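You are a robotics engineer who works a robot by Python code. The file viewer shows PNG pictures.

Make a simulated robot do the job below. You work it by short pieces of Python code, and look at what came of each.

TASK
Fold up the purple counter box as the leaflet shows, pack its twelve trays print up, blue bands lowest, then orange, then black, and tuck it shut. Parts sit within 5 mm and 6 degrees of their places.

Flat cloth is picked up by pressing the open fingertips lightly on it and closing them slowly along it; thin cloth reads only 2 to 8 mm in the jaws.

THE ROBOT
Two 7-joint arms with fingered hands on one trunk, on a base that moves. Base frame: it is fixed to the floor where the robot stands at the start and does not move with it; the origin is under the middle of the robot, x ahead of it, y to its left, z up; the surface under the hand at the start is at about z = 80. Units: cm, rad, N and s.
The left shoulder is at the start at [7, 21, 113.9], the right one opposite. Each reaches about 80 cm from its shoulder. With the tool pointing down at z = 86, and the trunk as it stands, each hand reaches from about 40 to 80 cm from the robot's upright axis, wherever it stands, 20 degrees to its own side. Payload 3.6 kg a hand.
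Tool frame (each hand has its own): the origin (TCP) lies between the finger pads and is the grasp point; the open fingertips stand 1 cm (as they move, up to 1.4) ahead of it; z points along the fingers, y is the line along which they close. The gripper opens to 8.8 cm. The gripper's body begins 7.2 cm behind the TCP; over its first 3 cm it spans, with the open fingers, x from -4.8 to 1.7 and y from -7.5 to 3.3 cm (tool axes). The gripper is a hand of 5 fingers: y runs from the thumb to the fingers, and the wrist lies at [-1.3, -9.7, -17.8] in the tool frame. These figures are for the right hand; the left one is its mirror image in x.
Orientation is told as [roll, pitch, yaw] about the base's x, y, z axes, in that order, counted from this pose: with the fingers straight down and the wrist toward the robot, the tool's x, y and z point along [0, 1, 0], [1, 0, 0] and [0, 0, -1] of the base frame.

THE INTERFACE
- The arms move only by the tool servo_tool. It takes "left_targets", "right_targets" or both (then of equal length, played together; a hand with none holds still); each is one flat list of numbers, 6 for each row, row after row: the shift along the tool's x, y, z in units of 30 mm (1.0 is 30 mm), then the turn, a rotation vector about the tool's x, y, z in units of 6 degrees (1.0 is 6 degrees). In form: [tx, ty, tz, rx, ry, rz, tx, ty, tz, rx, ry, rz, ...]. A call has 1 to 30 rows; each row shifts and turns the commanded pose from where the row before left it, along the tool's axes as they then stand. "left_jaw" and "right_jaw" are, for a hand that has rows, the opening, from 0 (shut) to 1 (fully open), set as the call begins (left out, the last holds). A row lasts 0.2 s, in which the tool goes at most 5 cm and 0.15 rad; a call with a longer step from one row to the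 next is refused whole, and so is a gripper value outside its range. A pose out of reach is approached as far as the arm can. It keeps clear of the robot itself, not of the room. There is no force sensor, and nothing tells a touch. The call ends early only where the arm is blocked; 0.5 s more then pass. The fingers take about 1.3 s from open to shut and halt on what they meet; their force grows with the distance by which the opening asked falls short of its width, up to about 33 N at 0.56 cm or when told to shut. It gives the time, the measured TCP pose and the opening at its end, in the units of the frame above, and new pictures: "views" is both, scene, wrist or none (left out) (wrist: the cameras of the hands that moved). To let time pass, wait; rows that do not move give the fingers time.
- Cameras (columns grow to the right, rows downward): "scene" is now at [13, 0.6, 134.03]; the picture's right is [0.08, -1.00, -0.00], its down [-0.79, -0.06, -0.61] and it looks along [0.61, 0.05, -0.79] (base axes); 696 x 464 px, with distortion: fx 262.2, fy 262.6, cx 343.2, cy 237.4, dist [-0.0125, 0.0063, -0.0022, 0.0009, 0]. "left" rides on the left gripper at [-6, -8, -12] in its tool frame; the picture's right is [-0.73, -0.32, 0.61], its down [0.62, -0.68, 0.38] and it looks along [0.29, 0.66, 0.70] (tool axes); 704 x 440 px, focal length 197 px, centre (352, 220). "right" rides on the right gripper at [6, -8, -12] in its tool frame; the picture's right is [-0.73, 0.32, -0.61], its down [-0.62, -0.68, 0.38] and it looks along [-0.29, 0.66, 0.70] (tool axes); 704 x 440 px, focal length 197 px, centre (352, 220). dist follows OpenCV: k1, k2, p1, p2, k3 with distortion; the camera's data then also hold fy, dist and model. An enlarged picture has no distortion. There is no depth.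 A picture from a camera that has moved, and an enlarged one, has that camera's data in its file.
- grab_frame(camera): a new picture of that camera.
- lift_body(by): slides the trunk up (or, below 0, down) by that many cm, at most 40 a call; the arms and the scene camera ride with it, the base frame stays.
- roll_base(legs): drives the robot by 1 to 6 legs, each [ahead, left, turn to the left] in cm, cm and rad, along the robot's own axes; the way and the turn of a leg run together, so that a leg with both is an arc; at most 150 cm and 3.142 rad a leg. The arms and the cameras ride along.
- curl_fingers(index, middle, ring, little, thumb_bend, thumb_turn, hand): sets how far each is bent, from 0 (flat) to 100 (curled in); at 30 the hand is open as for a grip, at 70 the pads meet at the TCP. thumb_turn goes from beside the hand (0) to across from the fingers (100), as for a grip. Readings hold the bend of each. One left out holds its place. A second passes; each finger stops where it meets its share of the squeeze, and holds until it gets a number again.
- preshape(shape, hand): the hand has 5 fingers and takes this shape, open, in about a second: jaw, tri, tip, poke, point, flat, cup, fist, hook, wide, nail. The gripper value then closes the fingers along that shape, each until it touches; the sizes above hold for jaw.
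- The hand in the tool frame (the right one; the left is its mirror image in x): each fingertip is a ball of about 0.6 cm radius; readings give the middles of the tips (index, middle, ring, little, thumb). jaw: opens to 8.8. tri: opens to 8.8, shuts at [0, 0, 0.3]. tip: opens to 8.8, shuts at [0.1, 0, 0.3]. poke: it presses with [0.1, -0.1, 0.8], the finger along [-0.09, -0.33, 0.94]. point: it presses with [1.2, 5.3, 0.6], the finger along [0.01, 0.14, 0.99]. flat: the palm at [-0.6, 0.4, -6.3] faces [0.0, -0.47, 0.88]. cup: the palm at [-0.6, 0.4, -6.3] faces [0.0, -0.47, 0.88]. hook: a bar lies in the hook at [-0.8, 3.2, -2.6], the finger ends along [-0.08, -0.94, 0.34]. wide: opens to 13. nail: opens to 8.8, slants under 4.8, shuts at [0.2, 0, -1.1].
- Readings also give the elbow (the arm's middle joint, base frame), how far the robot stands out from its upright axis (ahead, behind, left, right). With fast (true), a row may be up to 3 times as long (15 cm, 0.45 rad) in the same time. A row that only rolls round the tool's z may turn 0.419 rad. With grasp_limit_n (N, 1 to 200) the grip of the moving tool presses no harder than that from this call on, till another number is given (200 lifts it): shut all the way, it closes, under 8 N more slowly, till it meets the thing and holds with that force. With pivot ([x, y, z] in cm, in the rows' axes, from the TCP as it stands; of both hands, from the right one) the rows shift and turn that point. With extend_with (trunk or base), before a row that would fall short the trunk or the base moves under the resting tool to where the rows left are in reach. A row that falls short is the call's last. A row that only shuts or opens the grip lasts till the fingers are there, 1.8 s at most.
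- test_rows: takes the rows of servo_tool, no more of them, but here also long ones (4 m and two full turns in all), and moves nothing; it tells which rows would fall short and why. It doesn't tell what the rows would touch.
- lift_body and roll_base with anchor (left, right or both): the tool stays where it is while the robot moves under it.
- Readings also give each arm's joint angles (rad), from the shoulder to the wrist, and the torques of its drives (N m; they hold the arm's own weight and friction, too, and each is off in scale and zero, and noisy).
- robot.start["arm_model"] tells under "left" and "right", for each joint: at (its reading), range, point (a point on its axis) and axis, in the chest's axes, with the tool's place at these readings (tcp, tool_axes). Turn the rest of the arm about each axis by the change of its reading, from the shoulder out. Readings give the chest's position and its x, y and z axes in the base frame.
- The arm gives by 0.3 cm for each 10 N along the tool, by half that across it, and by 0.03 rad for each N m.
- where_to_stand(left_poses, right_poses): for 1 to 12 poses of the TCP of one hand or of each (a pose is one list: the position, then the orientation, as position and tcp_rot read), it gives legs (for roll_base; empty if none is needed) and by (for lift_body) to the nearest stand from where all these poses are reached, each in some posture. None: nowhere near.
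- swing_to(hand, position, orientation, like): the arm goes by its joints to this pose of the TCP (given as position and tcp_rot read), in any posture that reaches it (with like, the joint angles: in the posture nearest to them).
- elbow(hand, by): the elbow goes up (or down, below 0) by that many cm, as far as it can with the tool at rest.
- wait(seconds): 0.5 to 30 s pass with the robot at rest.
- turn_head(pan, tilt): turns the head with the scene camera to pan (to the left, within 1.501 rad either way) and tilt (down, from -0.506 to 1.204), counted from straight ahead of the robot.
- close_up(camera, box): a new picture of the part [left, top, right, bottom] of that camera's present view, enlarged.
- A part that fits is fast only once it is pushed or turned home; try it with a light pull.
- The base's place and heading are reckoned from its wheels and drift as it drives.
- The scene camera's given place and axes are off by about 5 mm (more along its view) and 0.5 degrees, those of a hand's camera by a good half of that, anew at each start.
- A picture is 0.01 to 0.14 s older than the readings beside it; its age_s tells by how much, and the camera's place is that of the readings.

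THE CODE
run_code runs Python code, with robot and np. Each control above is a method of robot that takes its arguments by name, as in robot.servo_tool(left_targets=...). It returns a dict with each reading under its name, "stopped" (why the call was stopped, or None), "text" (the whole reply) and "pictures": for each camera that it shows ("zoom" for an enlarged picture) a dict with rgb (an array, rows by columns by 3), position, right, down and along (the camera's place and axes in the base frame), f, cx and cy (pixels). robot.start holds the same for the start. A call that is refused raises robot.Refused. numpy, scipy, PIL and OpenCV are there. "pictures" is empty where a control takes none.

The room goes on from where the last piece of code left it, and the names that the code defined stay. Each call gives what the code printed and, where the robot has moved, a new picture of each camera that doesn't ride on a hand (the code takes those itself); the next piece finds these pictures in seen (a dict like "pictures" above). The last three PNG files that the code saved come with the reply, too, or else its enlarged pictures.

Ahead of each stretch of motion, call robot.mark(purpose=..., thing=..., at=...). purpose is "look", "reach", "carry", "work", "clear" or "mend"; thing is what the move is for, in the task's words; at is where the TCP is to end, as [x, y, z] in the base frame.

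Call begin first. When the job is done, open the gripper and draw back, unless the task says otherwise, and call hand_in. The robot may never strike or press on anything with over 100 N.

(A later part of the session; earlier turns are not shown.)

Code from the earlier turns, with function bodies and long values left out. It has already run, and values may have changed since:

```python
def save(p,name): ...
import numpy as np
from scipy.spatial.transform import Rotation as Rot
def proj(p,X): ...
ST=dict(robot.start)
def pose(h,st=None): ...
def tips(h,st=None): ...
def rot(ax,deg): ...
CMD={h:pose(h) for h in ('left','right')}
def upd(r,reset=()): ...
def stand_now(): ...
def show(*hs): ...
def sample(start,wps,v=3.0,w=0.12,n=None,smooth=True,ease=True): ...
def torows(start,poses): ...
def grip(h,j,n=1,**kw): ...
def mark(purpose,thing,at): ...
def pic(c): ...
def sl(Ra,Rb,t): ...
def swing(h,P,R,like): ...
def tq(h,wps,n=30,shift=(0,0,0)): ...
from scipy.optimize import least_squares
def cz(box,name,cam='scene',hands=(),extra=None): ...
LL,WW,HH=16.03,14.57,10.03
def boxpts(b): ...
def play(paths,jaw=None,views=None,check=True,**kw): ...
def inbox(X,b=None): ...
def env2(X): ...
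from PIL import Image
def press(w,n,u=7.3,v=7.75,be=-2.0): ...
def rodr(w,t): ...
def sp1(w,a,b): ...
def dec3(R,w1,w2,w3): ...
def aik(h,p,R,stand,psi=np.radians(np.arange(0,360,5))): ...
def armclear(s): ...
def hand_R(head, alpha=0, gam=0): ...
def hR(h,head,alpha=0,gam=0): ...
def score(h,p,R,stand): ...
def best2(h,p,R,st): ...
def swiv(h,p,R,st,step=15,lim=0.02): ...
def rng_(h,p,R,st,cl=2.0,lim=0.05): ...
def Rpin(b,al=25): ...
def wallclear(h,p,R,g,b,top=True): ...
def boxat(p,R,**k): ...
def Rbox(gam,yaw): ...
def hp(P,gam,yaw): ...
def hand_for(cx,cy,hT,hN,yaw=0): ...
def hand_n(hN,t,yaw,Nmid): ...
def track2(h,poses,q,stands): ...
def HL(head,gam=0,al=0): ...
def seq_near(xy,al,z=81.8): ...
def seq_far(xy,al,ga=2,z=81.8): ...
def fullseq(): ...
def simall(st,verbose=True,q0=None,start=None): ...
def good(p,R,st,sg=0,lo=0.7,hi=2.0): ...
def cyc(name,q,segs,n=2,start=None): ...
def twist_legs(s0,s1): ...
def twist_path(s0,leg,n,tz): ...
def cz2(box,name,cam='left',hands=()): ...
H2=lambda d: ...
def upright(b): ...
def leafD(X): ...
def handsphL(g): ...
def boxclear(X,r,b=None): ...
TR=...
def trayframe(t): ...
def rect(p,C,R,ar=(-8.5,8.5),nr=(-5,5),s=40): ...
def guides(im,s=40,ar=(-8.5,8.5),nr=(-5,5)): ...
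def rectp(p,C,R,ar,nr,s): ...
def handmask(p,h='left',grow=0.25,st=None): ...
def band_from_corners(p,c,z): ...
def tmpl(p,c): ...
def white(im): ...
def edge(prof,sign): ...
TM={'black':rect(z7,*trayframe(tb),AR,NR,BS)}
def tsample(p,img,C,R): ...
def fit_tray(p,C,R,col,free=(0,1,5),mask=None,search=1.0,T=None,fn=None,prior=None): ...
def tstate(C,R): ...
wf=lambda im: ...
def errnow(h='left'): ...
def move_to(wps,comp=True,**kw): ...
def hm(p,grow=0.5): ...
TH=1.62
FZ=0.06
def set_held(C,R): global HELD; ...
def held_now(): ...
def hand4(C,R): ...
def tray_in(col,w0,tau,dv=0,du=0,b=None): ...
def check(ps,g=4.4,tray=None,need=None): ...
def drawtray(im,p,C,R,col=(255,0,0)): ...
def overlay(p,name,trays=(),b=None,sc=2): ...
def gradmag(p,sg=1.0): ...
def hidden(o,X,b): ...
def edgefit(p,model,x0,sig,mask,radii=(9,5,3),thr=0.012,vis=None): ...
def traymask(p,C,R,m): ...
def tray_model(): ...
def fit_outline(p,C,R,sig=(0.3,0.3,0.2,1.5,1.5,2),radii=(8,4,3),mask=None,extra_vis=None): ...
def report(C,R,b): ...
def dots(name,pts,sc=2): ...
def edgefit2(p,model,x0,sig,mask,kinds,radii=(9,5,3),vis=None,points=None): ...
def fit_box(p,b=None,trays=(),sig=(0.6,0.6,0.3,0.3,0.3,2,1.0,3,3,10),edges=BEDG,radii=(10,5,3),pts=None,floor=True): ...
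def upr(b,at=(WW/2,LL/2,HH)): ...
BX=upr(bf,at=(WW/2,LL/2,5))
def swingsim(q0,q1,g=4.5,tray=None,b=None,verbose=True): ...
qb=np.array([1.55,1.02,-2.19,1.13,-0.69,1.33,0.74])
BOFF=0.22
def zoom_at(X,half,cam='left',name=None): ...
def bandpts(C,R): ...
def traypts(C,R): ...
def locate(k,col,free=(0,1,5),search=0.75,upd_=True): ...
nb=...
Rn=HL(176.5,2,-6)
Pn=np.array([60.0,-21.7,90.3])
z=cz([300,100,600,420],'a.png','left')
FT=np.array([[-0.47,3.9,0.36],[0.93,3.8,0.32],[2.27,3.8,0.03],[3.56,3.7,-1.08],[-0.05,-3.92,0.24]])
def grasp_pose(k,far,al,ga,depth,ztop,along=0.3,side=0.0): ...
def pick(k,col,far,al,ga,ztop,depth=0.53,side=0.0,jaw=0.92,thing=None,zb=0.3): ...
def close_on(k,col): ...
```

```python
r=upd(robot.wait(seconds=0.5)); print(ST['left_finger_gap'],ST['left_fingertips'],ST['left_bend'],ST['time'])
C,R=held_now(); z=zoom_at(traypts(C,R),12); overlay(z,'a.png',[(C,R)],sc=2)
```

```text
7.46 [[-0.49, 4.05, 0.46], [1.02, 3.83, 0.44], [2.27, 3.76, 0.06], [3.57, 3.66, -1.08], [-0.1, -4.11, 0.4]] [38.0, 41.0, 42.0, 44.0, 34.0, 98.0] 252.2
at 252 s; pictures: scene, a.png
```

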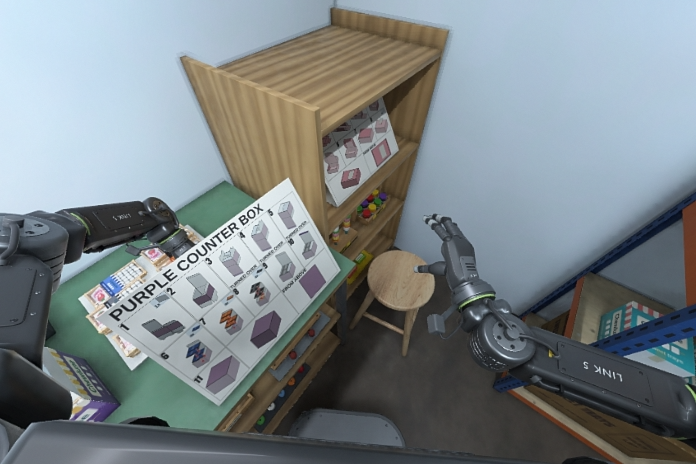

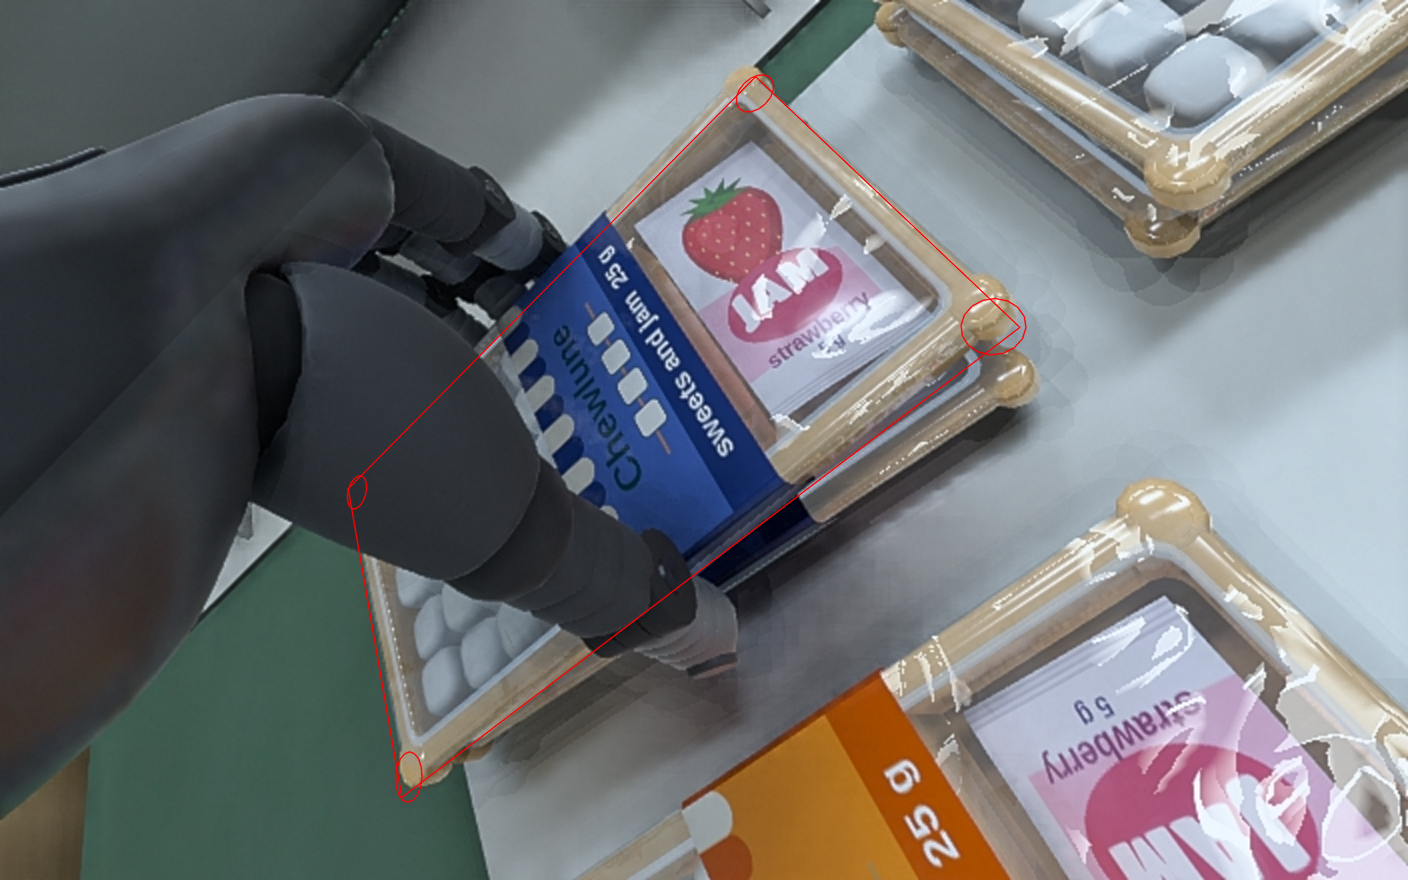

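```python
def refit_held(col,free=(0,1,5),search=0.5,show_=True):
    C,R=held_now(); z=zoom_at(traypts(C,R),12); zz=zoom_at(bandpts(C,R),8)
    Cb,Rb2,ncc,fr,x=fit_tray(zz,C+BOFF*R[:,0],R,col,free=free,mask=hm(zz),search=search); print('band',x.round(2),'%.2f %.2f'%(ncc,fr))
    if ncc>0.7: C,R=Cb-BOFF*Rb2[:,0],Rb2
    set_held(C,R)
    if show_: overlay(z,'a.png',[(C,R)],sc=1)
    return z
z=refit_held('blue'); print(tstate(*held_now()),HELD[0])
P_,R_=CMD['left']; ENT=hand4(*tray_in('A',14.5,17,dv=2.0))
W=[(P_+[0,0,3.5],R_),(np.array([60.6,-15,92.5]),sl(R_,ENT[1],0.4)),(np.array([61,-4,97.8]),sl(R_,ENT[1],0.9)),(np.array([61.3,7,98.2]),ENT[1]),ENT]
ps=sample(CMD['left'],W,v=3.0,w=0.12); o=check(ps,3.9,HELD); print(ENT[0]); print(np.array([x['q'] for x in o]).round(2))
WD=[hand4(*tray_in('A',10,18,dv=1.6)),hand4(*tray_in('A',4.5,20,dv=0.6)),hand4(*tray_in('A',1.5,20))]
ps2=sample(ENT,WD,v=2.0); o=check(ps+ps2,3.9,None); print(tq('left',W+WD))
```

```text
band [0.03 0.36 1.12] 0.92 0.70
[59.99, -21.11, 84.1, -1.53] [ 0.03  0.06 -0.62]
rows 16 {'w': (0.6, 'tray', 15)} arm: m 0.05 clr 6.9 err 1.9 [ 0.71  2.06 -1.53  1.64 -0.96  1.15  0.28] [ 45.  23. 135.]
[62.32 15.74 96.86]
[[ 1.36  0.9  -2.15  0.92 -0.65  1.34  0.63]
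 [ 1.46  0.97 -2.18  1.05 -0.71  1.34  0.7 ]
 [ 1.57  1.08 -2.21  1.21 -0.79  1.3   0.77]
 [ 1.66  1.19 -2.24  1.34 -0.88  1.3   0.82]
 [ 1.75  1.31 -2.26  1.46 -0.98  1.31  0.87]
 [ 1.84  1.42 -2.27  1.55 -1.09  1.36  0.92]
 [ 1.9   1.54 -2.27  1.66 -1.2   1.36  0.97]
 [ 0.7   1.63 -1.07  1.71 -1.22  1.36  0.94]
 [ 0.69  1.76 -1.1   1.76 -1.16  1.33  0.87]
 [ 0.67  1.84 -1.16  1.78 -1.12  1.28  0.79]
 [ 0.67  1.91 -1.22  1.79 -1.09  1.24  0.71]
 [ 0.67  1.98 -1.28  1.79 -1.06  1.21  0.62]
 [ 0.68  2.02 -1.35  1.77 -1.03  1.18  0.52]
 [ 0.69  2.05 -1.42  1.73 -1.    1.17  0.43]
 [ 0.71  2.06 -1.5   1.67 -0.98  1.16  0.33]
 [ 0.71  2.06 -1.53  1.64 -0.96  1.15  0.28]]
rows 24 {'Kw': (0.2, 'th', 23), 'w': (1.7, 'mid', 12), 'l': (1.2, 'th+', 20)} arm: m 0.05 clr 6.9 err 1.9 [ 0.73  1.74 -1.8   1.37 -0.87  0.87  0.17] [ 50.  19. 127.]
left hand would fall short: row 10, 11, 12, 13, 14, 15, 16, 17, 18, 19, 20, 21, 22 (row 10: joint 3, 6 at its end (1 is at the shoulder); short by 0.4 cm and 0.0 rad; another posture of the arm reaches the last pose; with extend_w
at 252 s; pictures: scene, a.png
```

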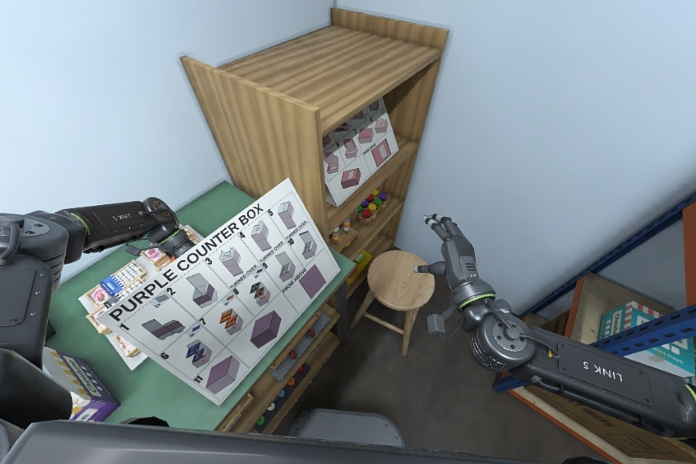

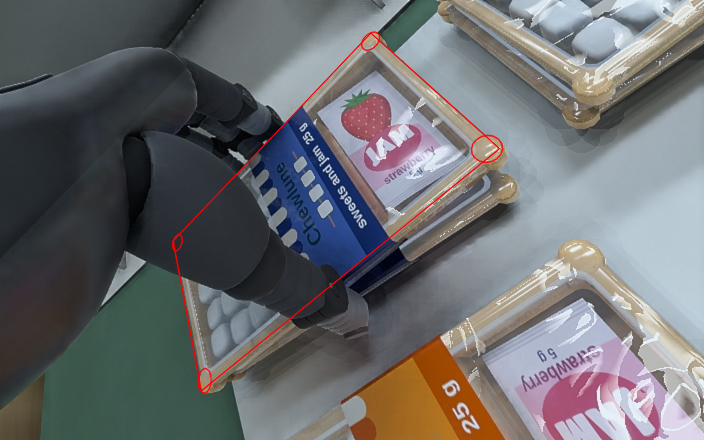

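```python
def testp(ps):
    idx=np.unique(np.linspace(0,len(ps)-1,min(len(ps),30)).round().astype(int)); t=robot.test_rows(left_targets=torows(CMD['left'],[ps[i] for i in idx]))['text'].split('\n')[0]; return t[:140]
def carryA(yawx,gx,zmid,xm=61):
    Rm=lambda t:rot([0,0,1],yawx*t)@ENT[1]@rot([1,0,0],gx*t)
    return [(P_+[0,0,3.0],sl(R_,Rm(1),0.05)),(np.array([xm-0.3,-14,90]),sl(R_,Rm(1),0.55)),(np.array([xm,-4,zmid]),Rm(1)),(np.array([61.6,6,98.0]),Rm(0.6)),ENT]
for yawx,gx,zmid in ((0,10,96.5),(15,5,96.5),(15,12,96.5),(25,8,96.5)):
    W=carryA(yawx,gx,zmid); ps=sample(CMD['left'],W,v=3.0,w=0.12); print(yawx,gx); o=check(ps,3.9,HELD); o=track2('left',ps+ps2,ST['left_joint angles'],stand_now()); print('   ',o[-1]['q'].round(2),min(x['m'] for x in o).round(2),testp(ps+ps2))
```

```text
0 10
rows 16 {'w': (0.6, 'tray', 15)} arm: m 0.02 clr 7.0 err 0.0 [ 1.25  2.08 -1.75  1.64 -1.24  1.39  0.41] [ 42.  26. 130.]
    [ 1.33  1.79 -2.23  1.37 -1.09  0.98  0.26] 0.02 every row is in reach
15 5
rows 16 {'w': (0.6, 'tray', 15)} arm: m 0.02 clr 7.0 err 0.0 [ 1.25  2.08 -1.75  1.64 -1.24  1.39  0.41] [ 42.  26. 129.]
    [ 1.34  1.79 -2.24  1.37 -1.09  0.98  0.26] 0.02 every row is in reach
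15 12
rows 16 {'w': (0.6, 'tray', 15)} arm: m 0.02 clr 7.0 err 0.0 [ 1.23  2.08 -1.74  1.64 -1.23  1.38  0.41] [ 42.  26. 130.]
    [ 1.31  1.79 -2.22  1.37 -1.08  0.97  0.26] 0.02 every row is in reach
25 8
rows 16 {'w': (0.6, 'tray', 15)} arm: m 0.02 clr 7.0 err 0.0 [ 1.25  2.08 -1.75  1.64 -1.24  1.39  0.41] [ 42.  26. 130.]
    [ 1.33  1.79 -2.23  1.37 -1.09  0.98  0.26] 0.02 every row is in reach
at 252 s; pictures: scene
```

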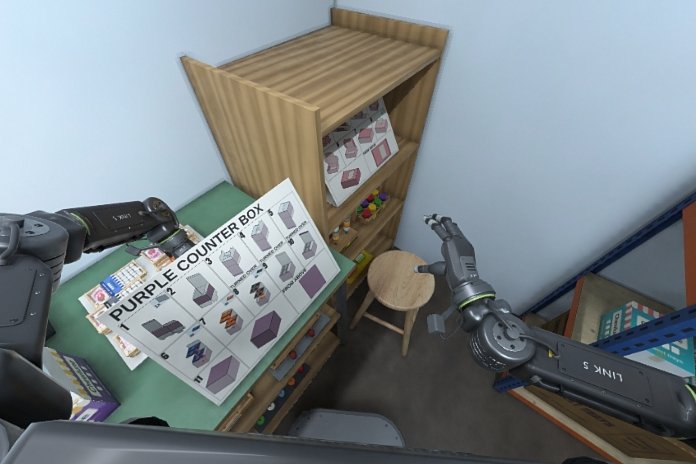

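```python
ENT=hand4(*tray_in('A',14.5,25,dv=1.6))
W=carryA(12,3,97); ps=sample(CMD['left'],W,v=3.0,w=0.12); o=check(ps,3.9,HELD,need={'*':0.45})
WD=[hand4(*tray_in('A',10,23,dv=1.3)),hand4(*tray_in('A',4.5,21,dv=0.5)),hand4(*tray_in('A',1.5,20))]; ps2=sample(ENT,WD,v=2.0); t=testp(ps+ps2); print(t); assert 'every' in t
mark('carry','blue tray',ENT[0])
play({'left':ps}); show('left'); print(ST['left_finger_gap'])
def look_in(col,floor=True,placed=(),radii=(12,6,3),out=True,sc=1.5,sig=(0.6,0.6,0.3,0.3,0.3,2,0.7,3,3,10)):
    global BX
    C,R=held_now(); P=boxpts(BX); z=zoom_at(np.vstack([traypts(C,R),[P[k] for k in ('A1','B1','C1','D1')]]),10)
    if out: (C,R),tg1=fit_outline(z,C,R,sig=(0.2,0.2,0.1,1,1,1.5)); set_held(C,R)
    else: tg1=np.zeros((0,2))
    bf,tg2=fit_box(z,BX,[(C,R)]+list(placed),radii=radii,floor=floor,sig=sig); report(C,R,bf)
    overlay(z,'a.png',[(C,R)],bf); dots('a.png',np.vstack([tg1,tg2]))
    if sc!=2: im=Image.open('a.png'); im.resize((int(im.width*sc/2),int(im.height*sc/2)),Image.LANCZOS).save('a.png')
    return z,bf
z,bf=look_in('A',placed=[tray_in('B',FZ,0,dv=-0.2)],sc=2)
```

```text
rows 16 {'w': (0.6, 'tray', 15)} arm: m 0.02 clr 7.0 err 0.0 [ 1.46  2.19 -1.81  1.77 -1.44  1.39  0.5 ] [ 39.  29. 127.]
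every row is in reach
left p [62.42 15.71 97.49] z [ 0.43 -0.06 -0.9 ] y [-0.9   0.06 -0.43] err [ 0.   -0.04  0.22] 0.3deg gap 7.16 q [ 1.1   2.16 -1.67  1.78 -1.26  1.2   0.46]
7.16
tray fit d [ 0.07  0.07 -0.05  0.14  0.02 -1.31] med 0.42 inl 0.82 n 39
box fit d [-0.28 -0.01  0.01 -0.09 -0.01 -0.3  -0.07  0.   -2.17 13.49] med 0.30 inl 1.00 [30, 0, 7]
centre uvw [ 7.28  6.38 17.56] gapT [0.18 0.34] gapN [0.35 0.19] yaw 0.7 roll -24.7 pitch 0.8 phi 91.9
at 257 s; pictures: scene, a.png
```

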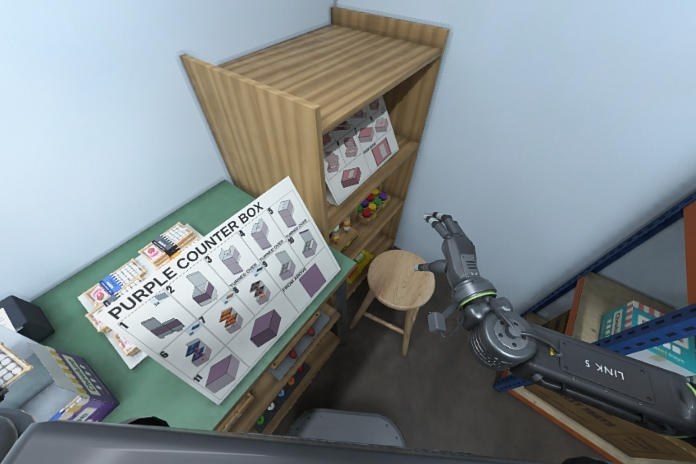

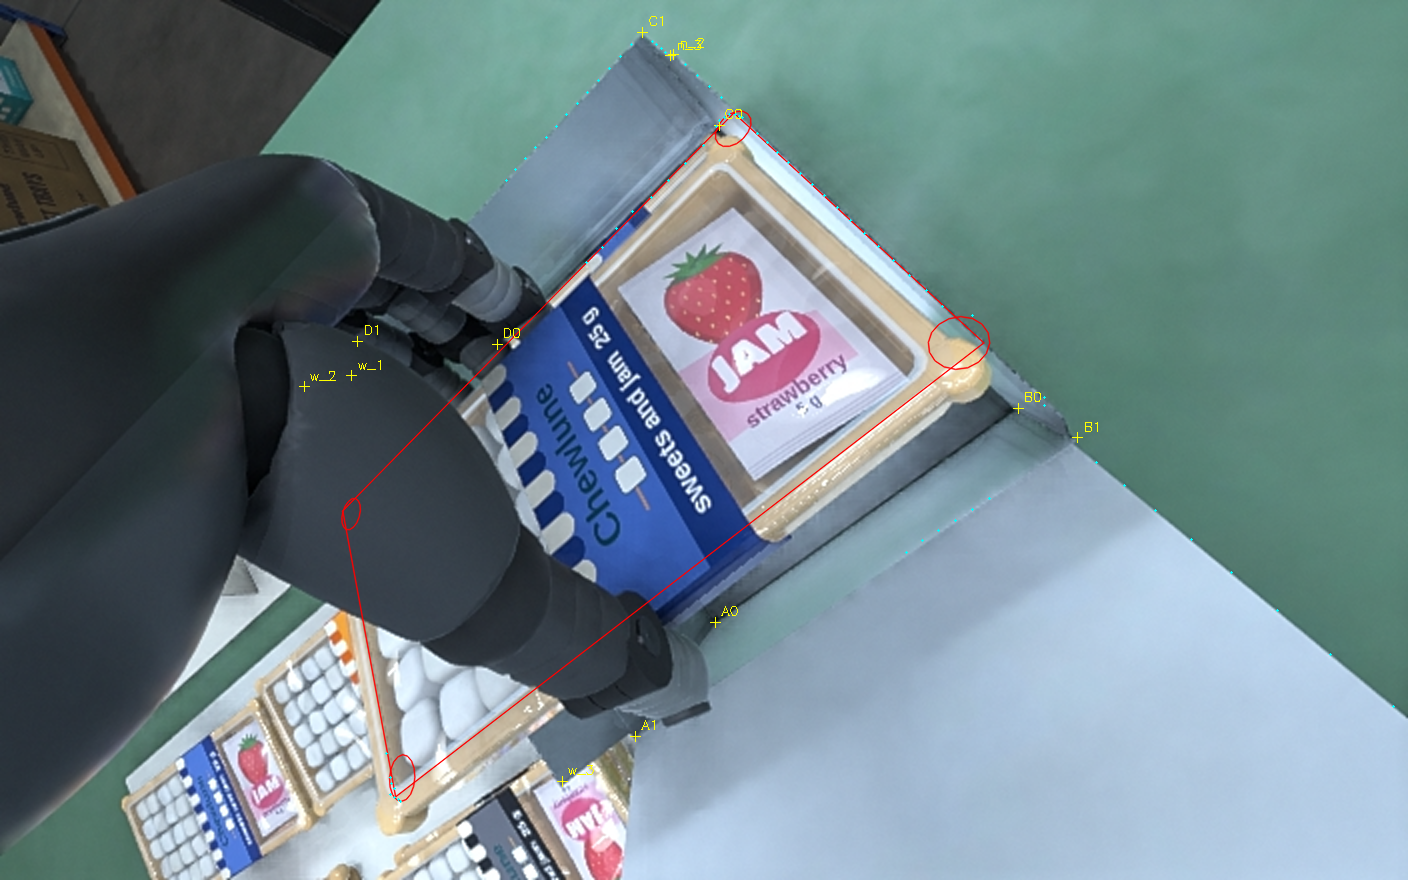

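```python
def fit_knobs(p,C,R,kn,sig=(1,1,1,10,10,10)):
    def mk(x): return C+R@x[:3],R@Rot.from_rotvec(np.radians(x[3:])).as_matrix()
    def res(x): C2,R2=mk(x); return np.r_[np.concatenate([proj(p,C2+R2@np.array(k,float))[0]-uv for k,uv in kn]),x/np.array(sig)]
    s=least_squares(res,np.zeros(6)); print('knobs',s.x.round(2),np.abs(s.fun[:-6]).max().round(1)); return mk(s.x)
C,R=held_now()
C1,R1=fit_knobs(z,C,R,[((6.63,3.18,-0.05),(727/2,152/2)),((6.63,-3.18,-0.05),(958/2,366/2)),((-6.63,-3.18,-0.05),(397/2,810/2)),((2.81,3.43,0),(588/2,275/2)),((2.81,-3.43,0),(757/2,530/2))])
zz=zoom_at(bandpts(C1,R1),8); Cb,Rb2,ncc,fr,x=fit_tray(zz,C1+BOFF*R1[:,0],R1,'blue',free=(0,1,2,3,4,5),mask=hm(zz),search=0); print('band',x.round(2),ncc,fr)
(C2,R2),tg1=fit_outline(z,Cb-BOFF*Rb2[:,0],Rb2,sig=(0.15,0.15,0.15,1,1,1),radii=(4,3))
bf,tg2=fit_box(z,BX,[(C2,R2)],sig=(0.6,0.6,0.3,0.3,0.3,2,0.7,3,3,2)); report(C1,R1,bf); report(Cb-BOFF*Rb2[:,0],Rb2,bf); report(C2,R2,bf)
overlay(z,'a.png',[(C2,R2)],bf); dots('a.png',np.vstack([tg1,tg2])); print(ST['left_fingertips'],(tips('left')-C2)@R2)
```

```text
knobs [-0.32 -0.32 -0.05 -0.47  0.95  1.35] 2.6
band [-0.04  0.05  0.12 -0.72  1.    0.17] 0.9749864 0.62929994
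tray fit d [ 0.03 -0.03 -0.04  0.34 -0.61 -0.2 ] med 0.19 inl 0.98 n 45
box fit d [-0.25 -0.01 -0.   -0.16 -0.01  0.11 -0.21 -0.   -2.06  0.61] med 0.29 inl 0.89 [30, 0, 8]
centre uvw [ 6.91  6.09 17.65] gapT [-0.14 -0.1 ] gapN [0.66 0.62] yaw 1.2 roll -25.2 pitch -0.6 phi 91.8
centre uvw [ 6.87  6.19 17.74] gapT [-0.17 -0.15] gapN [0.7  0.68] yaw 0.9 roll -25.9 pitch -1.5 phi 91.8
centre uvw [ 6.89  6.14 17.72] gapT [-0.15 -0.11] gapN [0.68 0.64] yaw 1.0 roll -25.5 pitch -0.9 phi 91.8
[[-0.52, 3.9, 0.44], [0.97, 3.67, 0.42], [2.26, 3.43, 0.03], [3.56, 3.62, -1.08], [0.02, -4.22, 0.33]] [[ 0.98  4.03 -1.05]
 [-0.51  3.88 -0.98]
 [-1.8   3.7  -0.54]
 [-3.04  3.96  0.62]
 [ 0.03 -4.05 -0.92]]
at 257 s; pictures: a.png
```

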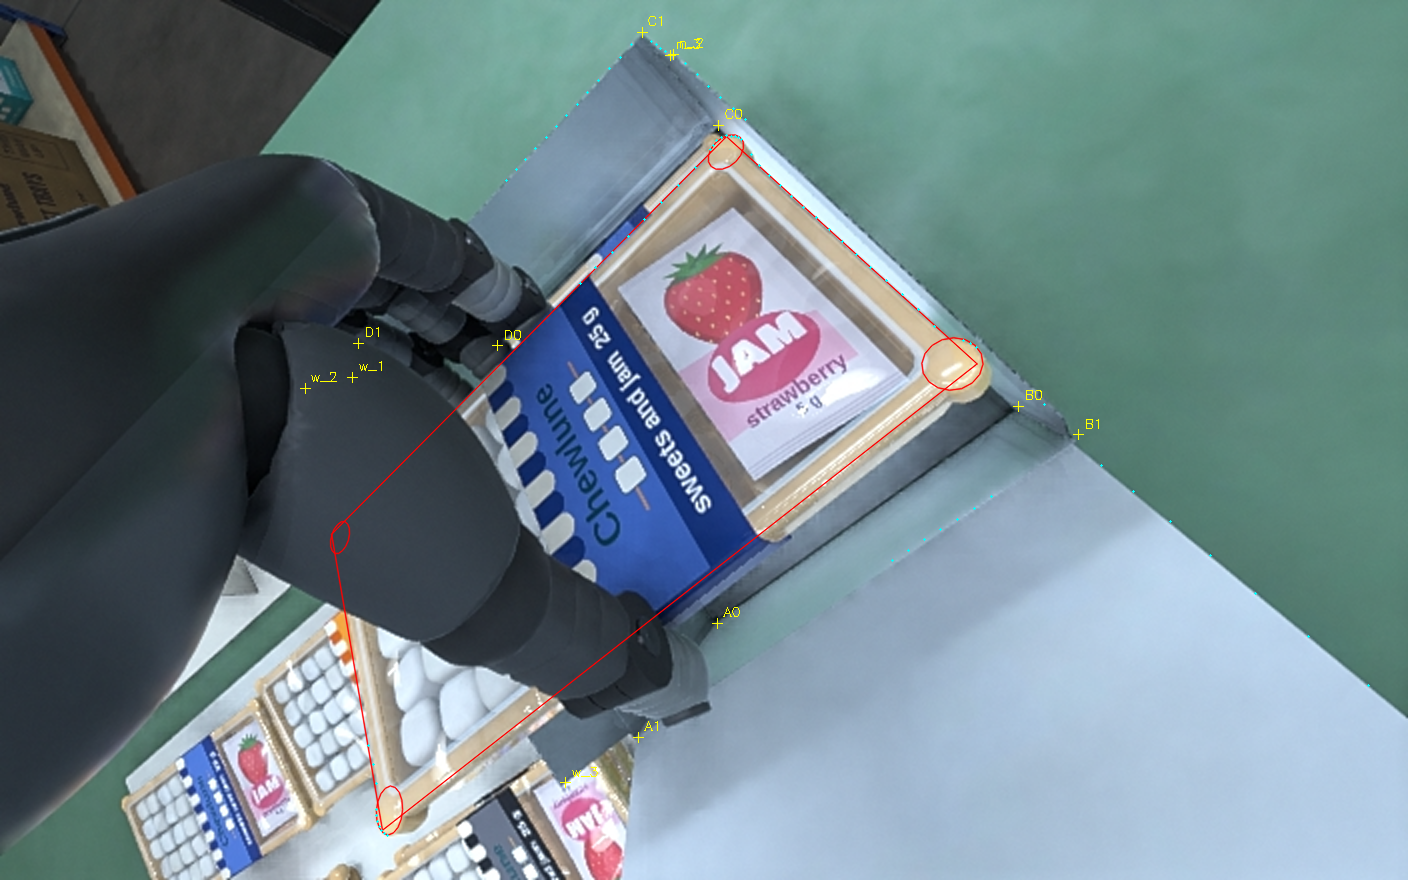

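```python
set_held(C2,R2); BX=upr(bf); BX['l']=-41
def tipz(p,R): return (p+np.array(ST['left_fingertips'])@R.T)[:4,2].min()
def release_pose(col,tau,dv,ztips,du=0):
    p,R=hand4(*tray_in(col,1.0,tau,dv=dv,du=du)); return (p+[0,0,ztips-tipz(p,R)],R)
FIN=release_pose('A',20,0.1,82.55)
WD=[hand4(*tray_in('A',14.4,25,dv=1.6)),hand4(*tray_in('A',10,23,dv=1.3)),hand4(*tray_in('A',4.5,21,dv=0.5)),FIN]
e,E=errnow(); e[2]=0; WD=[(p-e,E.T@R_) for p,R_ in WD]; ps=[WD[0]]+sample(WD[0],WD[1:],v=1.8); o=check(ps,4.1,None,need={'*':-0.05})
mark('carry','blue tray',FIN[0])
play({'left':ps}); show('left'); print(ST['left_finger_gap'],tips('left')[:,2],inbox(tips('left')))
def look_in(col,floor=True,placed=(),radii=(12,6,3),search=0.5,sc=1.5,sig=(0.6,0.6,0.3,0.3,0.3,2,0.7,3,3,2),pad=10):
    C,R=held_now(); zz=zoom_at(bandpts(C,R),10)
    Cb,Rb2,ncc,fr,x=fit_tray(zz,C+BOFF*R[:,0],R,col,mask=hm(zz),search=search); print('band',x.round(2),'%.2f %.2f'%(ncc,fr))
    if ncc>0.6: C,R=Cb-BOFF*Rb2[:,0],Rb2
    P=boxpts(BX); z=zoom_at(np.vstack([traypts(C,R),[P[k] for k in ('A1','B1','C1','D1')]]),pad)
    (C,R),tg1=fit_outline(z,C,R,sig=(0.15,0.15,0.1,1,1.5,1),radii=(6,4,3)); set_held(C,R)
    bf,tg2=fit_box(z,BX,[(C,R)]+list(placed),radii=radii,floor=floor,sig=sig); report(C,R,bf)
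    overlay(z,'a.png',[(C,R)],bf); dots('a.png',np.vstack([tg1,tg2]))
    if sc!=2: im=Image.open('a.png'); im.resize((int(im.width*sc/2),int(im.height*sc/2)),Image.LANCZOS).save('a.png')
    return z,bf
z,bf=look_in('blue',placed=[tray_in('B',FZ,0,dv=-0.2)],sc=2,radii=(16,8,4,3))
```

```text
rows 10 {'Kw': (0.3, 'th', 9), 'l': (1.2, 'th+', 6)} arm: m 0.22 clr 18.6 err 0.0 [ 1.15  1.79 -2.09  1.41 -1.07  0.96  0.28] [ 48.  21. 126.]
left p [63.59 15.99 84.28] z [ 0.35 -0.05 -0.94] y [-0.94  0.06 -0.35] err [-0.04 -0.11 -0.03] 0.2deg gap 7.27 q [ 1.1   1.8  -2.05  1.42 -1.05  0.94  0.27]
7.27 [82.46 82.63 83.11 84.11 85.44] [[7.96 8.27 2.08]
 [6.45 8.21 2.25]
 [5.17 8.18 2.73]
 [3.91 8.8  3.73]
 [7.14 0.81 5.06]]
band [ 0.09  0.05 -0.65] 0.86 0.66
tray fit d [ 0.11 -0.09  0.12  0.02  1.33  0.07] med 0.48 inl 0.83 n 46
box fit d [ 0.12  0.15  0.1  -0.02  0.36 -0.18 -0.19 -0.    1.33  0.42] med 0.20 inl 0.91 [29, 18, 11]
centre uvw [7.23 5.04 4.56] gapT [0.16 0.25] gapN [0.38 0.28] yaw 0.2 roll -20.7 pitch -1.3 phi 91.6
at 259 s; pictures: scene, a.png
```

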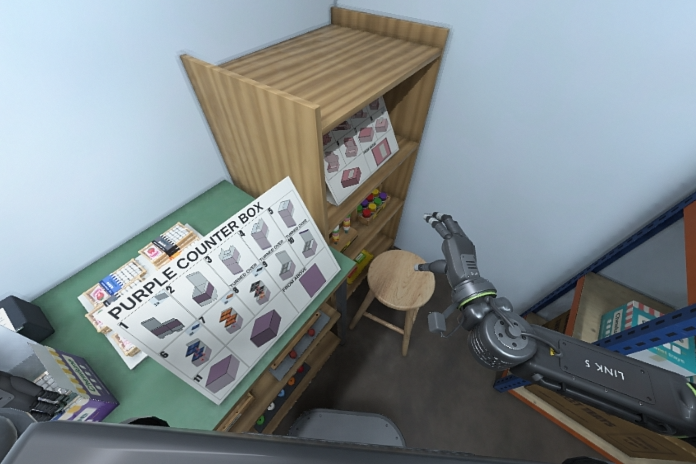

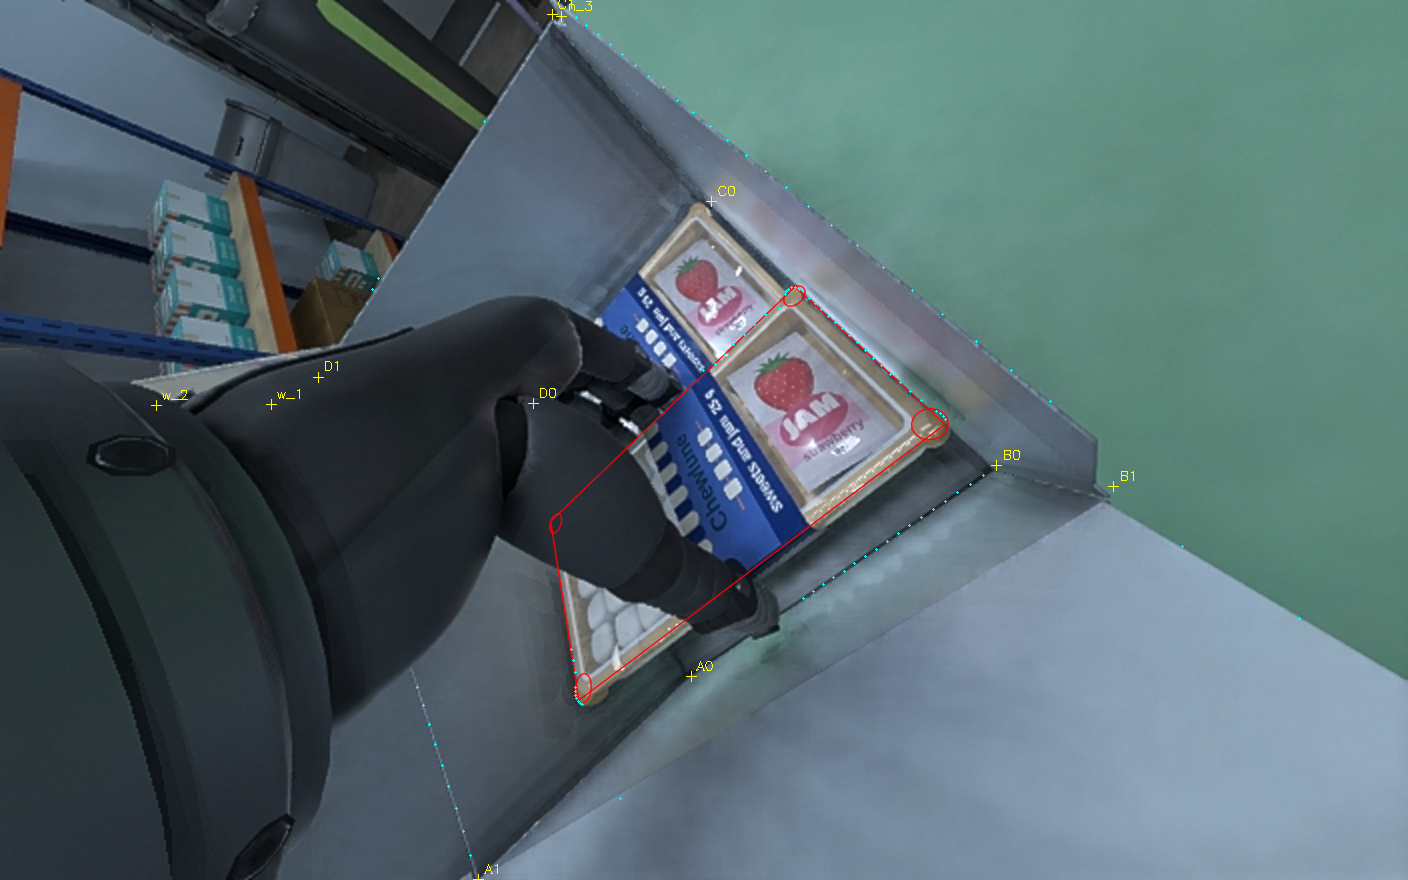

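```python
BX=upr(bf,at=(WW/2,LL/2,5))
mark('clear','blue tray',CMD['left'][0])
grip('left',0.86); show('left'); print(inbox(tips('left')))
def tray_at(col,layer,dv=0,du=0,b=None): return tray_in(col,FZ+layer*1.625,0,dv=dv,du=du,b=b)
def measure(col,cs,layer,dv=0,others=(),floor=False,sc=1.5,radii=(10,5,3),search=0.75,refit=True,z=None):
    global BX
    T0=tray_at(cs,layer,dv); P=boxpts(BX); z=z or zoom_at(np.vstack([traypts(*T0),[P[k] for k in ('A1','B1','C1','D1')]]),10)
    if refit: bf,tg2=fit_box(z,BX,[T0]+list(others),radii=radii,floor=floor,sig=(0.3,0.3,0.2,0.2,0.2,1,0.5,3,3,2))
    else: bf,tg2=BX,np.zeros((0,2))
    T0=tray_at(cs,layer,dv,b=bf); C,R=T0; zz=zoom_at(bandpts(C,R),10); m=hm(zz)
    Cb,Rb2,ncc,fr,x=fit_tray(zz,C+BOFF*R[:,0],R,col,mask=m,search=search); print('band',x.round(2),'%.2f %.2f'%(ncc,fr))
    if ncc>0.6: C,R=Cb-BOFF*Rb2[:,0],Rb2
    (C,R),tg1=fit_outline(z,C,R,sig=(0.15,0.15,0.1,0.3,0.3,1),radii=(5,3),extra_vis=lambda X:~hidden(z['position'],X,bf)); c=report(C,R,bf)
    overlay(z,'a.png',[(C,R)],bf); dots('a.png',np.vstack([tg1,tg2]))
    if sc!=2: im=Image.open('a.png'); im.resize((int(im.width*sc/2),int(im.height*sc/2)),Image.LANCZOS).save('a.png')
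    return bf,c
bf,c=measure('blue','A',0,dv=0.2,others=[tray_at('B',0,-0.2)],sc=2)
```

```text
left p [63.59 15.97 84.28] z [ 0.35 -0.05 -0.94] y [-0.94  0.06 -0.35] err [-0.04 -0.13 -0.03] 0.2deg gap 7.57 q [ 1.1   1.8  -2.05  1.42 -1.05  0.94  0.27]
[[7.81 8.38 1.95]
 [6.28 8.42 2.21]
 [4.91 8.44 2.6 ]
 [3.66 9.   3.65]
 [7.12 0.82 5.05]]
box fit d [ 0.    0.19  0.04  0.01  0.04 -0.62  0.07 -0.    6.36 -0.51] med 0.51 inl 0.84 [31, 0, 13]
band [ 0.86 -0.51 -1.46] 0.04 1.00
tray fit d [ 0.01  0.09 -0.09 -0.01  0.03  0.48] med 0.64 inl 0.75 n 64
centre uvw [7.26 4.3  1.59] gapT [0.24 0.24] gapN [0.28 0.28] yaw 1.7 roll -0.0 pitch -0.0 phi 91.7
at 260 s; pictures: scene, a.png
```

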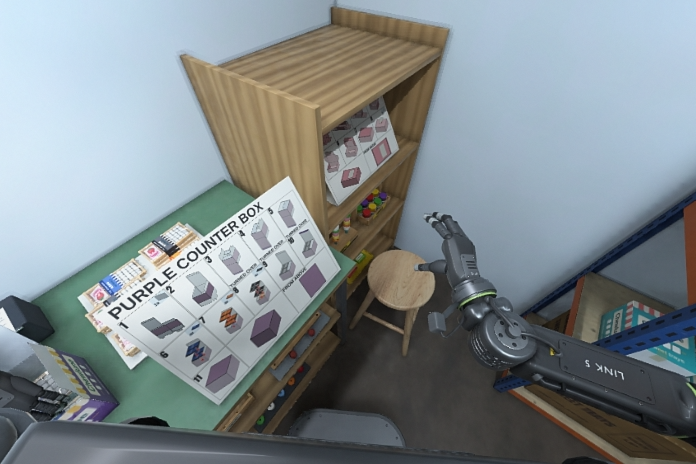

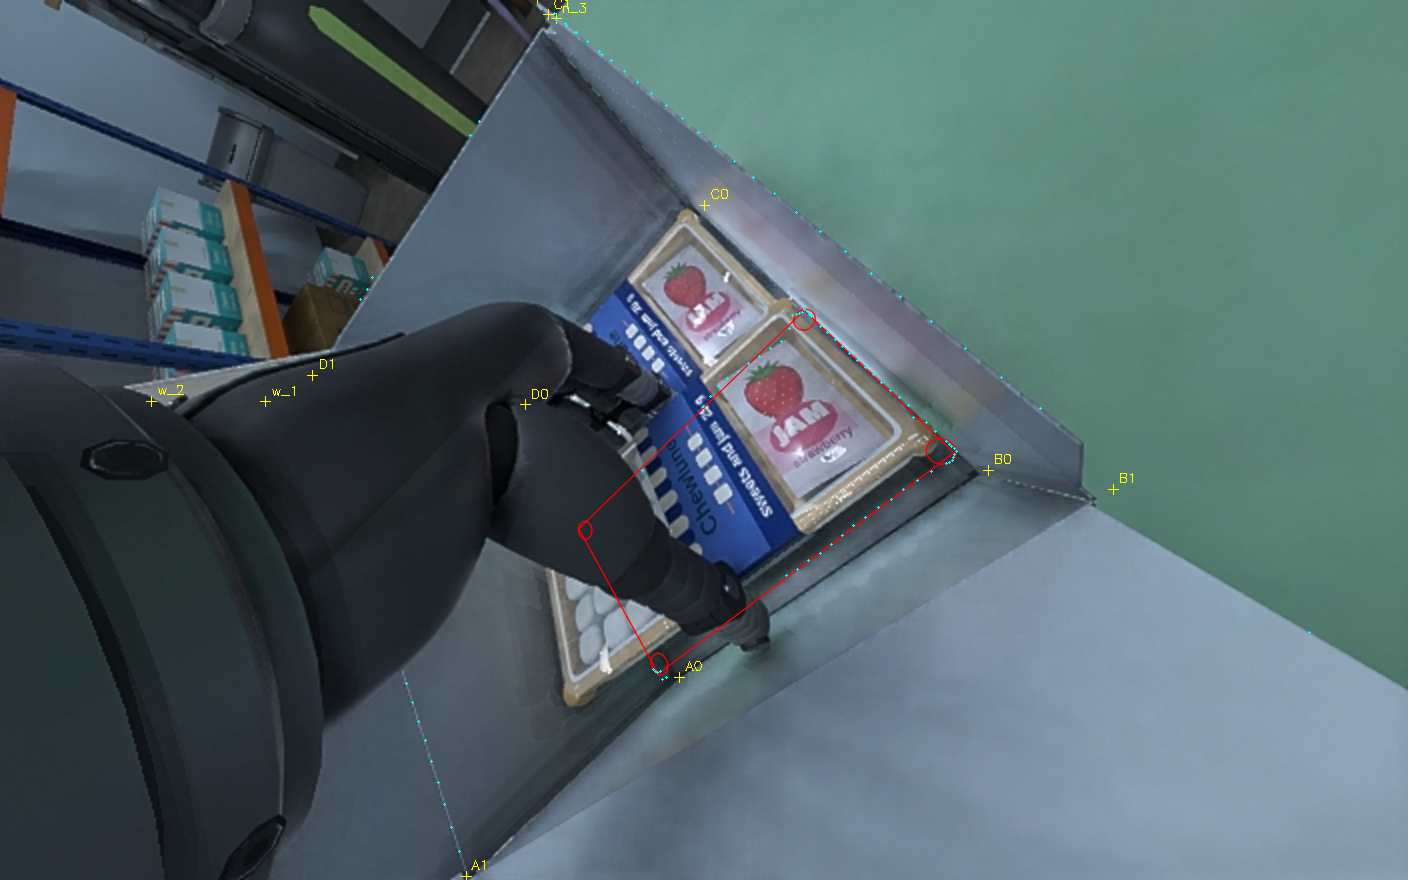

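```python
print(robot.test_rows(left_targets=[0.0]*6)['text']); print(tips('left'),ST['left_bend'],ST['left_fingertips'])
z=cz2([290,170,520,400],'a.png')
```

```text
every row is in reach
left fingertips at the last pose, as now bent (base frame): [[60.2, 16.8, 82.5], [60.2, 15.3, 82.7], [60.1, 14.0, 83.1], [59.5, 12.8, 84.1], [67.8, 15.8, 85.5]]
[[60.22 16.75 82.44]
 [60.13 15.22 82.69]
 [60.06 13.85 83.08]
 [59.46 12.62 84.14]
 [67.75 15.8  85.53]] [38.0, 41.0, 43.0, 43.0, 33.0, 98.0] [[-0.56, 3.84, 0.53], [0.98, 3.74, 0.33], [2.36, 3.58, 0.01], [3.65, 3.7, -1.13], [-0.12, -4.34, 0.27]]
at 260 s; pictures: scene, a.png
```

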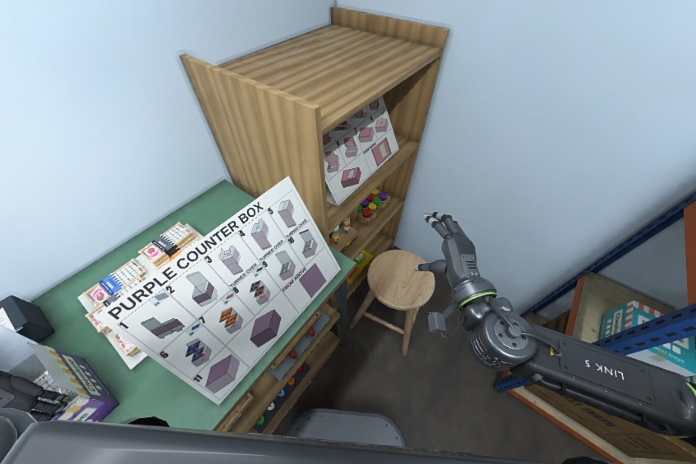

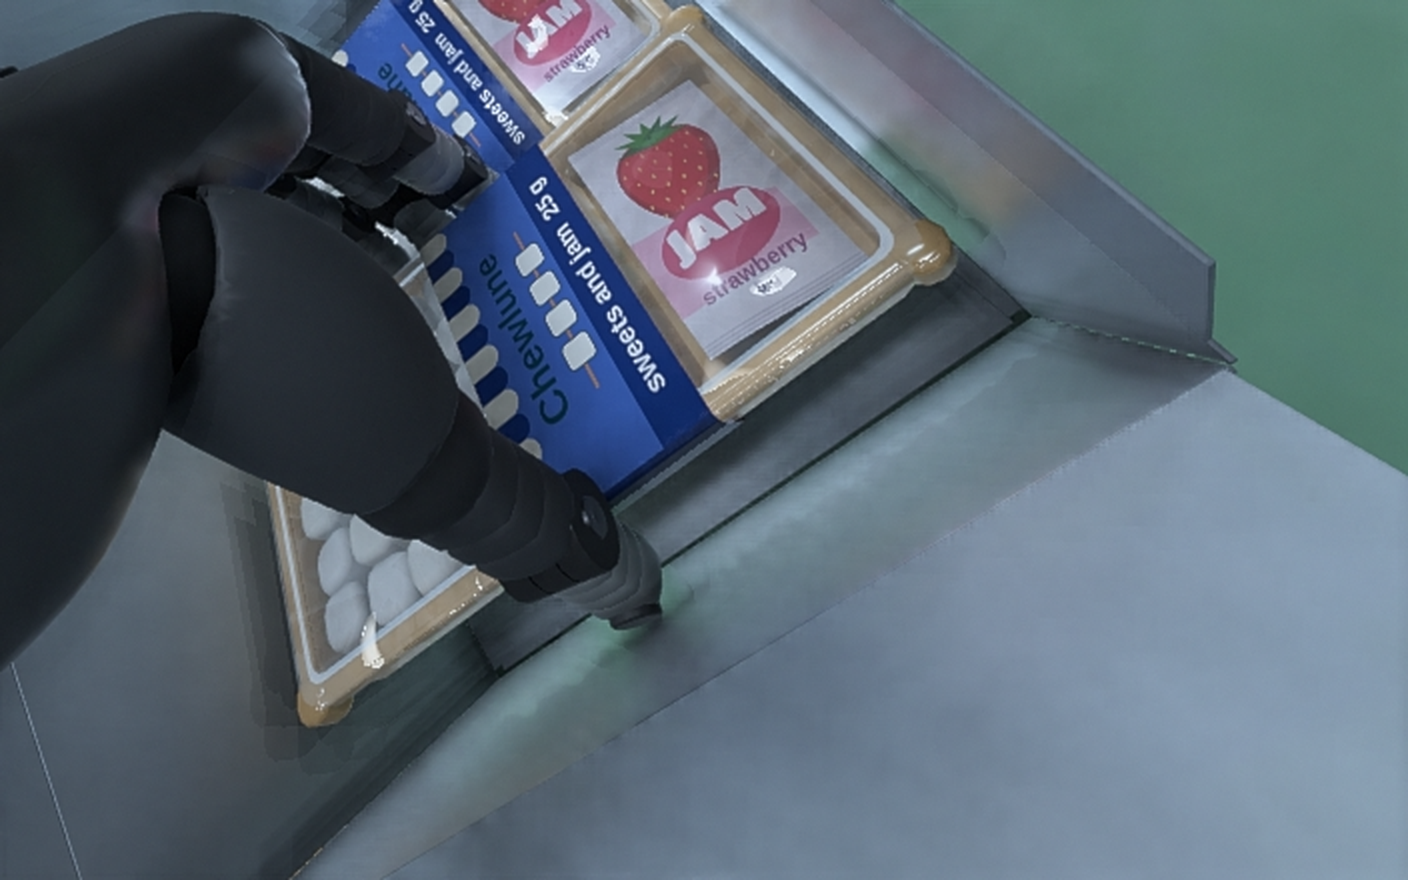

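```python
r=upd(robot.curl_fingers(index=34,middle=35,ring=36,little=36,hand='left')); print(ST['left_bend'],ST['left_fingertips'],ST['time']); print(inbox(tips('left')))
bf,c=measure('blue','A',0,dv=0.2,others=[tray_at('B',0,-0.2)],sc=2,floor=True)
```

```text
[34.0, 35.0, 36.0, 44.0, 33.0, 98.0] [[-0.54, 4.46, 0.23], [0.9, 4.4, 0.33], [2.33, 4.39, 0.02], [3.43, 3.65, -1.09], [-0.12, -4.34, 0.27]] 261.1
[[7.82 9.07 2.03]
 [6.38 9.04 1.99]
 [4.96 9.2  2.31]
 [3.88 8.94 3.64]
 [7.12 0.83 5.06]]
box fit d [-0.05  0.09  0.   -0.    0.03 -0.3  -0.05  0.    3.23 -0.08] med 0.12 inl 0.95 [31, 17, 10]
band [-0.16  0.09  0.02] 0.67 0.99
tray fit d [-0.1   0.1  -0.25  0.01  0.01 -0.4 ] med 0.37 inl 0.87 n 69
centre uvw [7.   4.4  1.43] gapT [-0.07  0.03] gapN [0.59 0.5 ] yaw 0.7 roll 0.0 pitch -0.0 phi 91.6
at 261 s; pictures: scene, a.png
```

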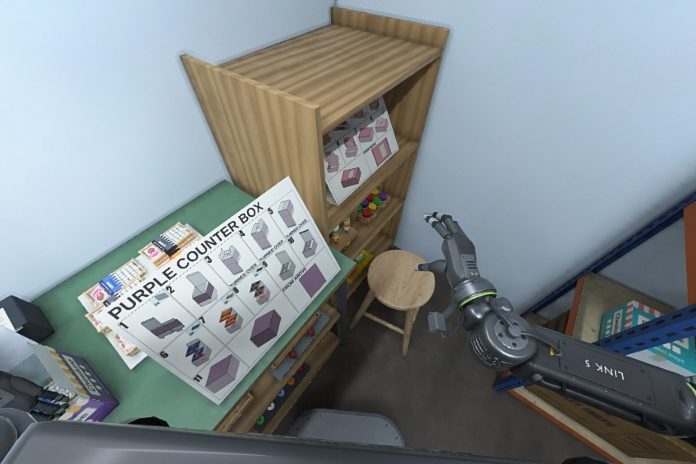

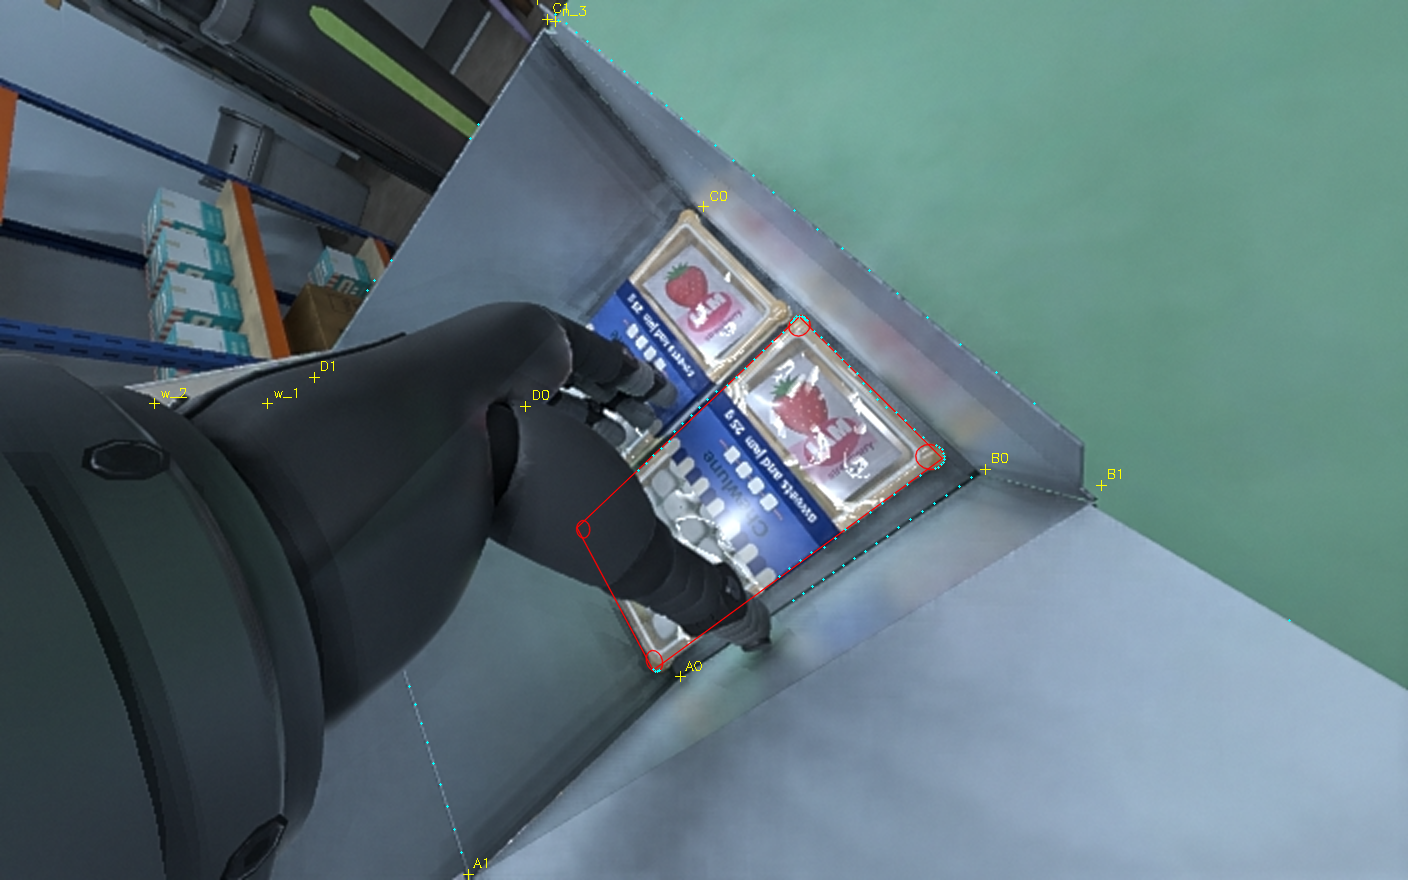

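```python
import inspect
p=pic('left'); save(p,'l.png')
show('left'); print(tips('left').round(2))
```

```text
left p [63.58 15.97 84.29] z [ 0.35 -0.05 -0.94] y [-0.94  0.06 -0.35] err [-0.05 -0.13 -0.02] 0.2deg gap 7.5 q [ 1.1   1.8  -2.05  1.42 -1.05  0.94  0.27]
[[59.53 16.78 82.51]
 [59.51 15.34 82.47]
 [59.3  13.93 82.8 ]
 [59.53 12.84 84.12]
 [67.74 15.8  85.54]]
at 261 s; pictures: l.png
```

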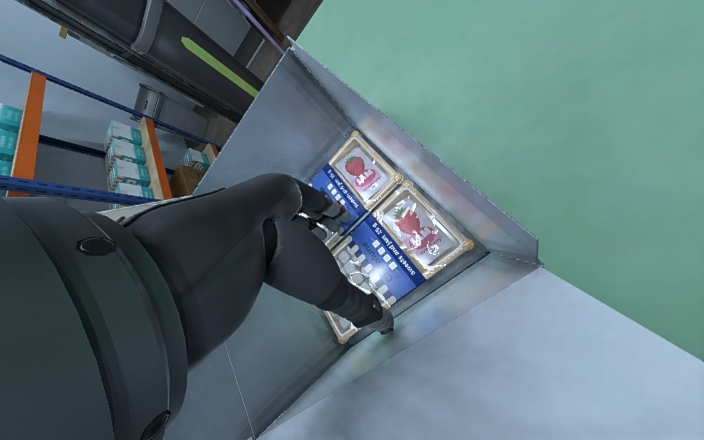

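```python
print(FZ,TH,BOFF, FT)
z=zoom_at(np.vstack([traypts(*tray_at('A',0)),traypts(*tray_at('B',0))]),22)
overlay(z,'a.png',[],None,sc=2)
overlay(z,'b.png',[tray_at('A',0),tray_at('B',0)],BX,sc=2)
```

```text
0.06 1.62 0.22 [[-0.47  3.9   0.36]
 [ 0.93  3.8   0.32]
 [ 2.27  3.8   0.03]
 [ 3.56  3.7  -1.08]
 [-0.05 -3.92  0.24]]
at 261 s; pictures: a.png, b.png
```

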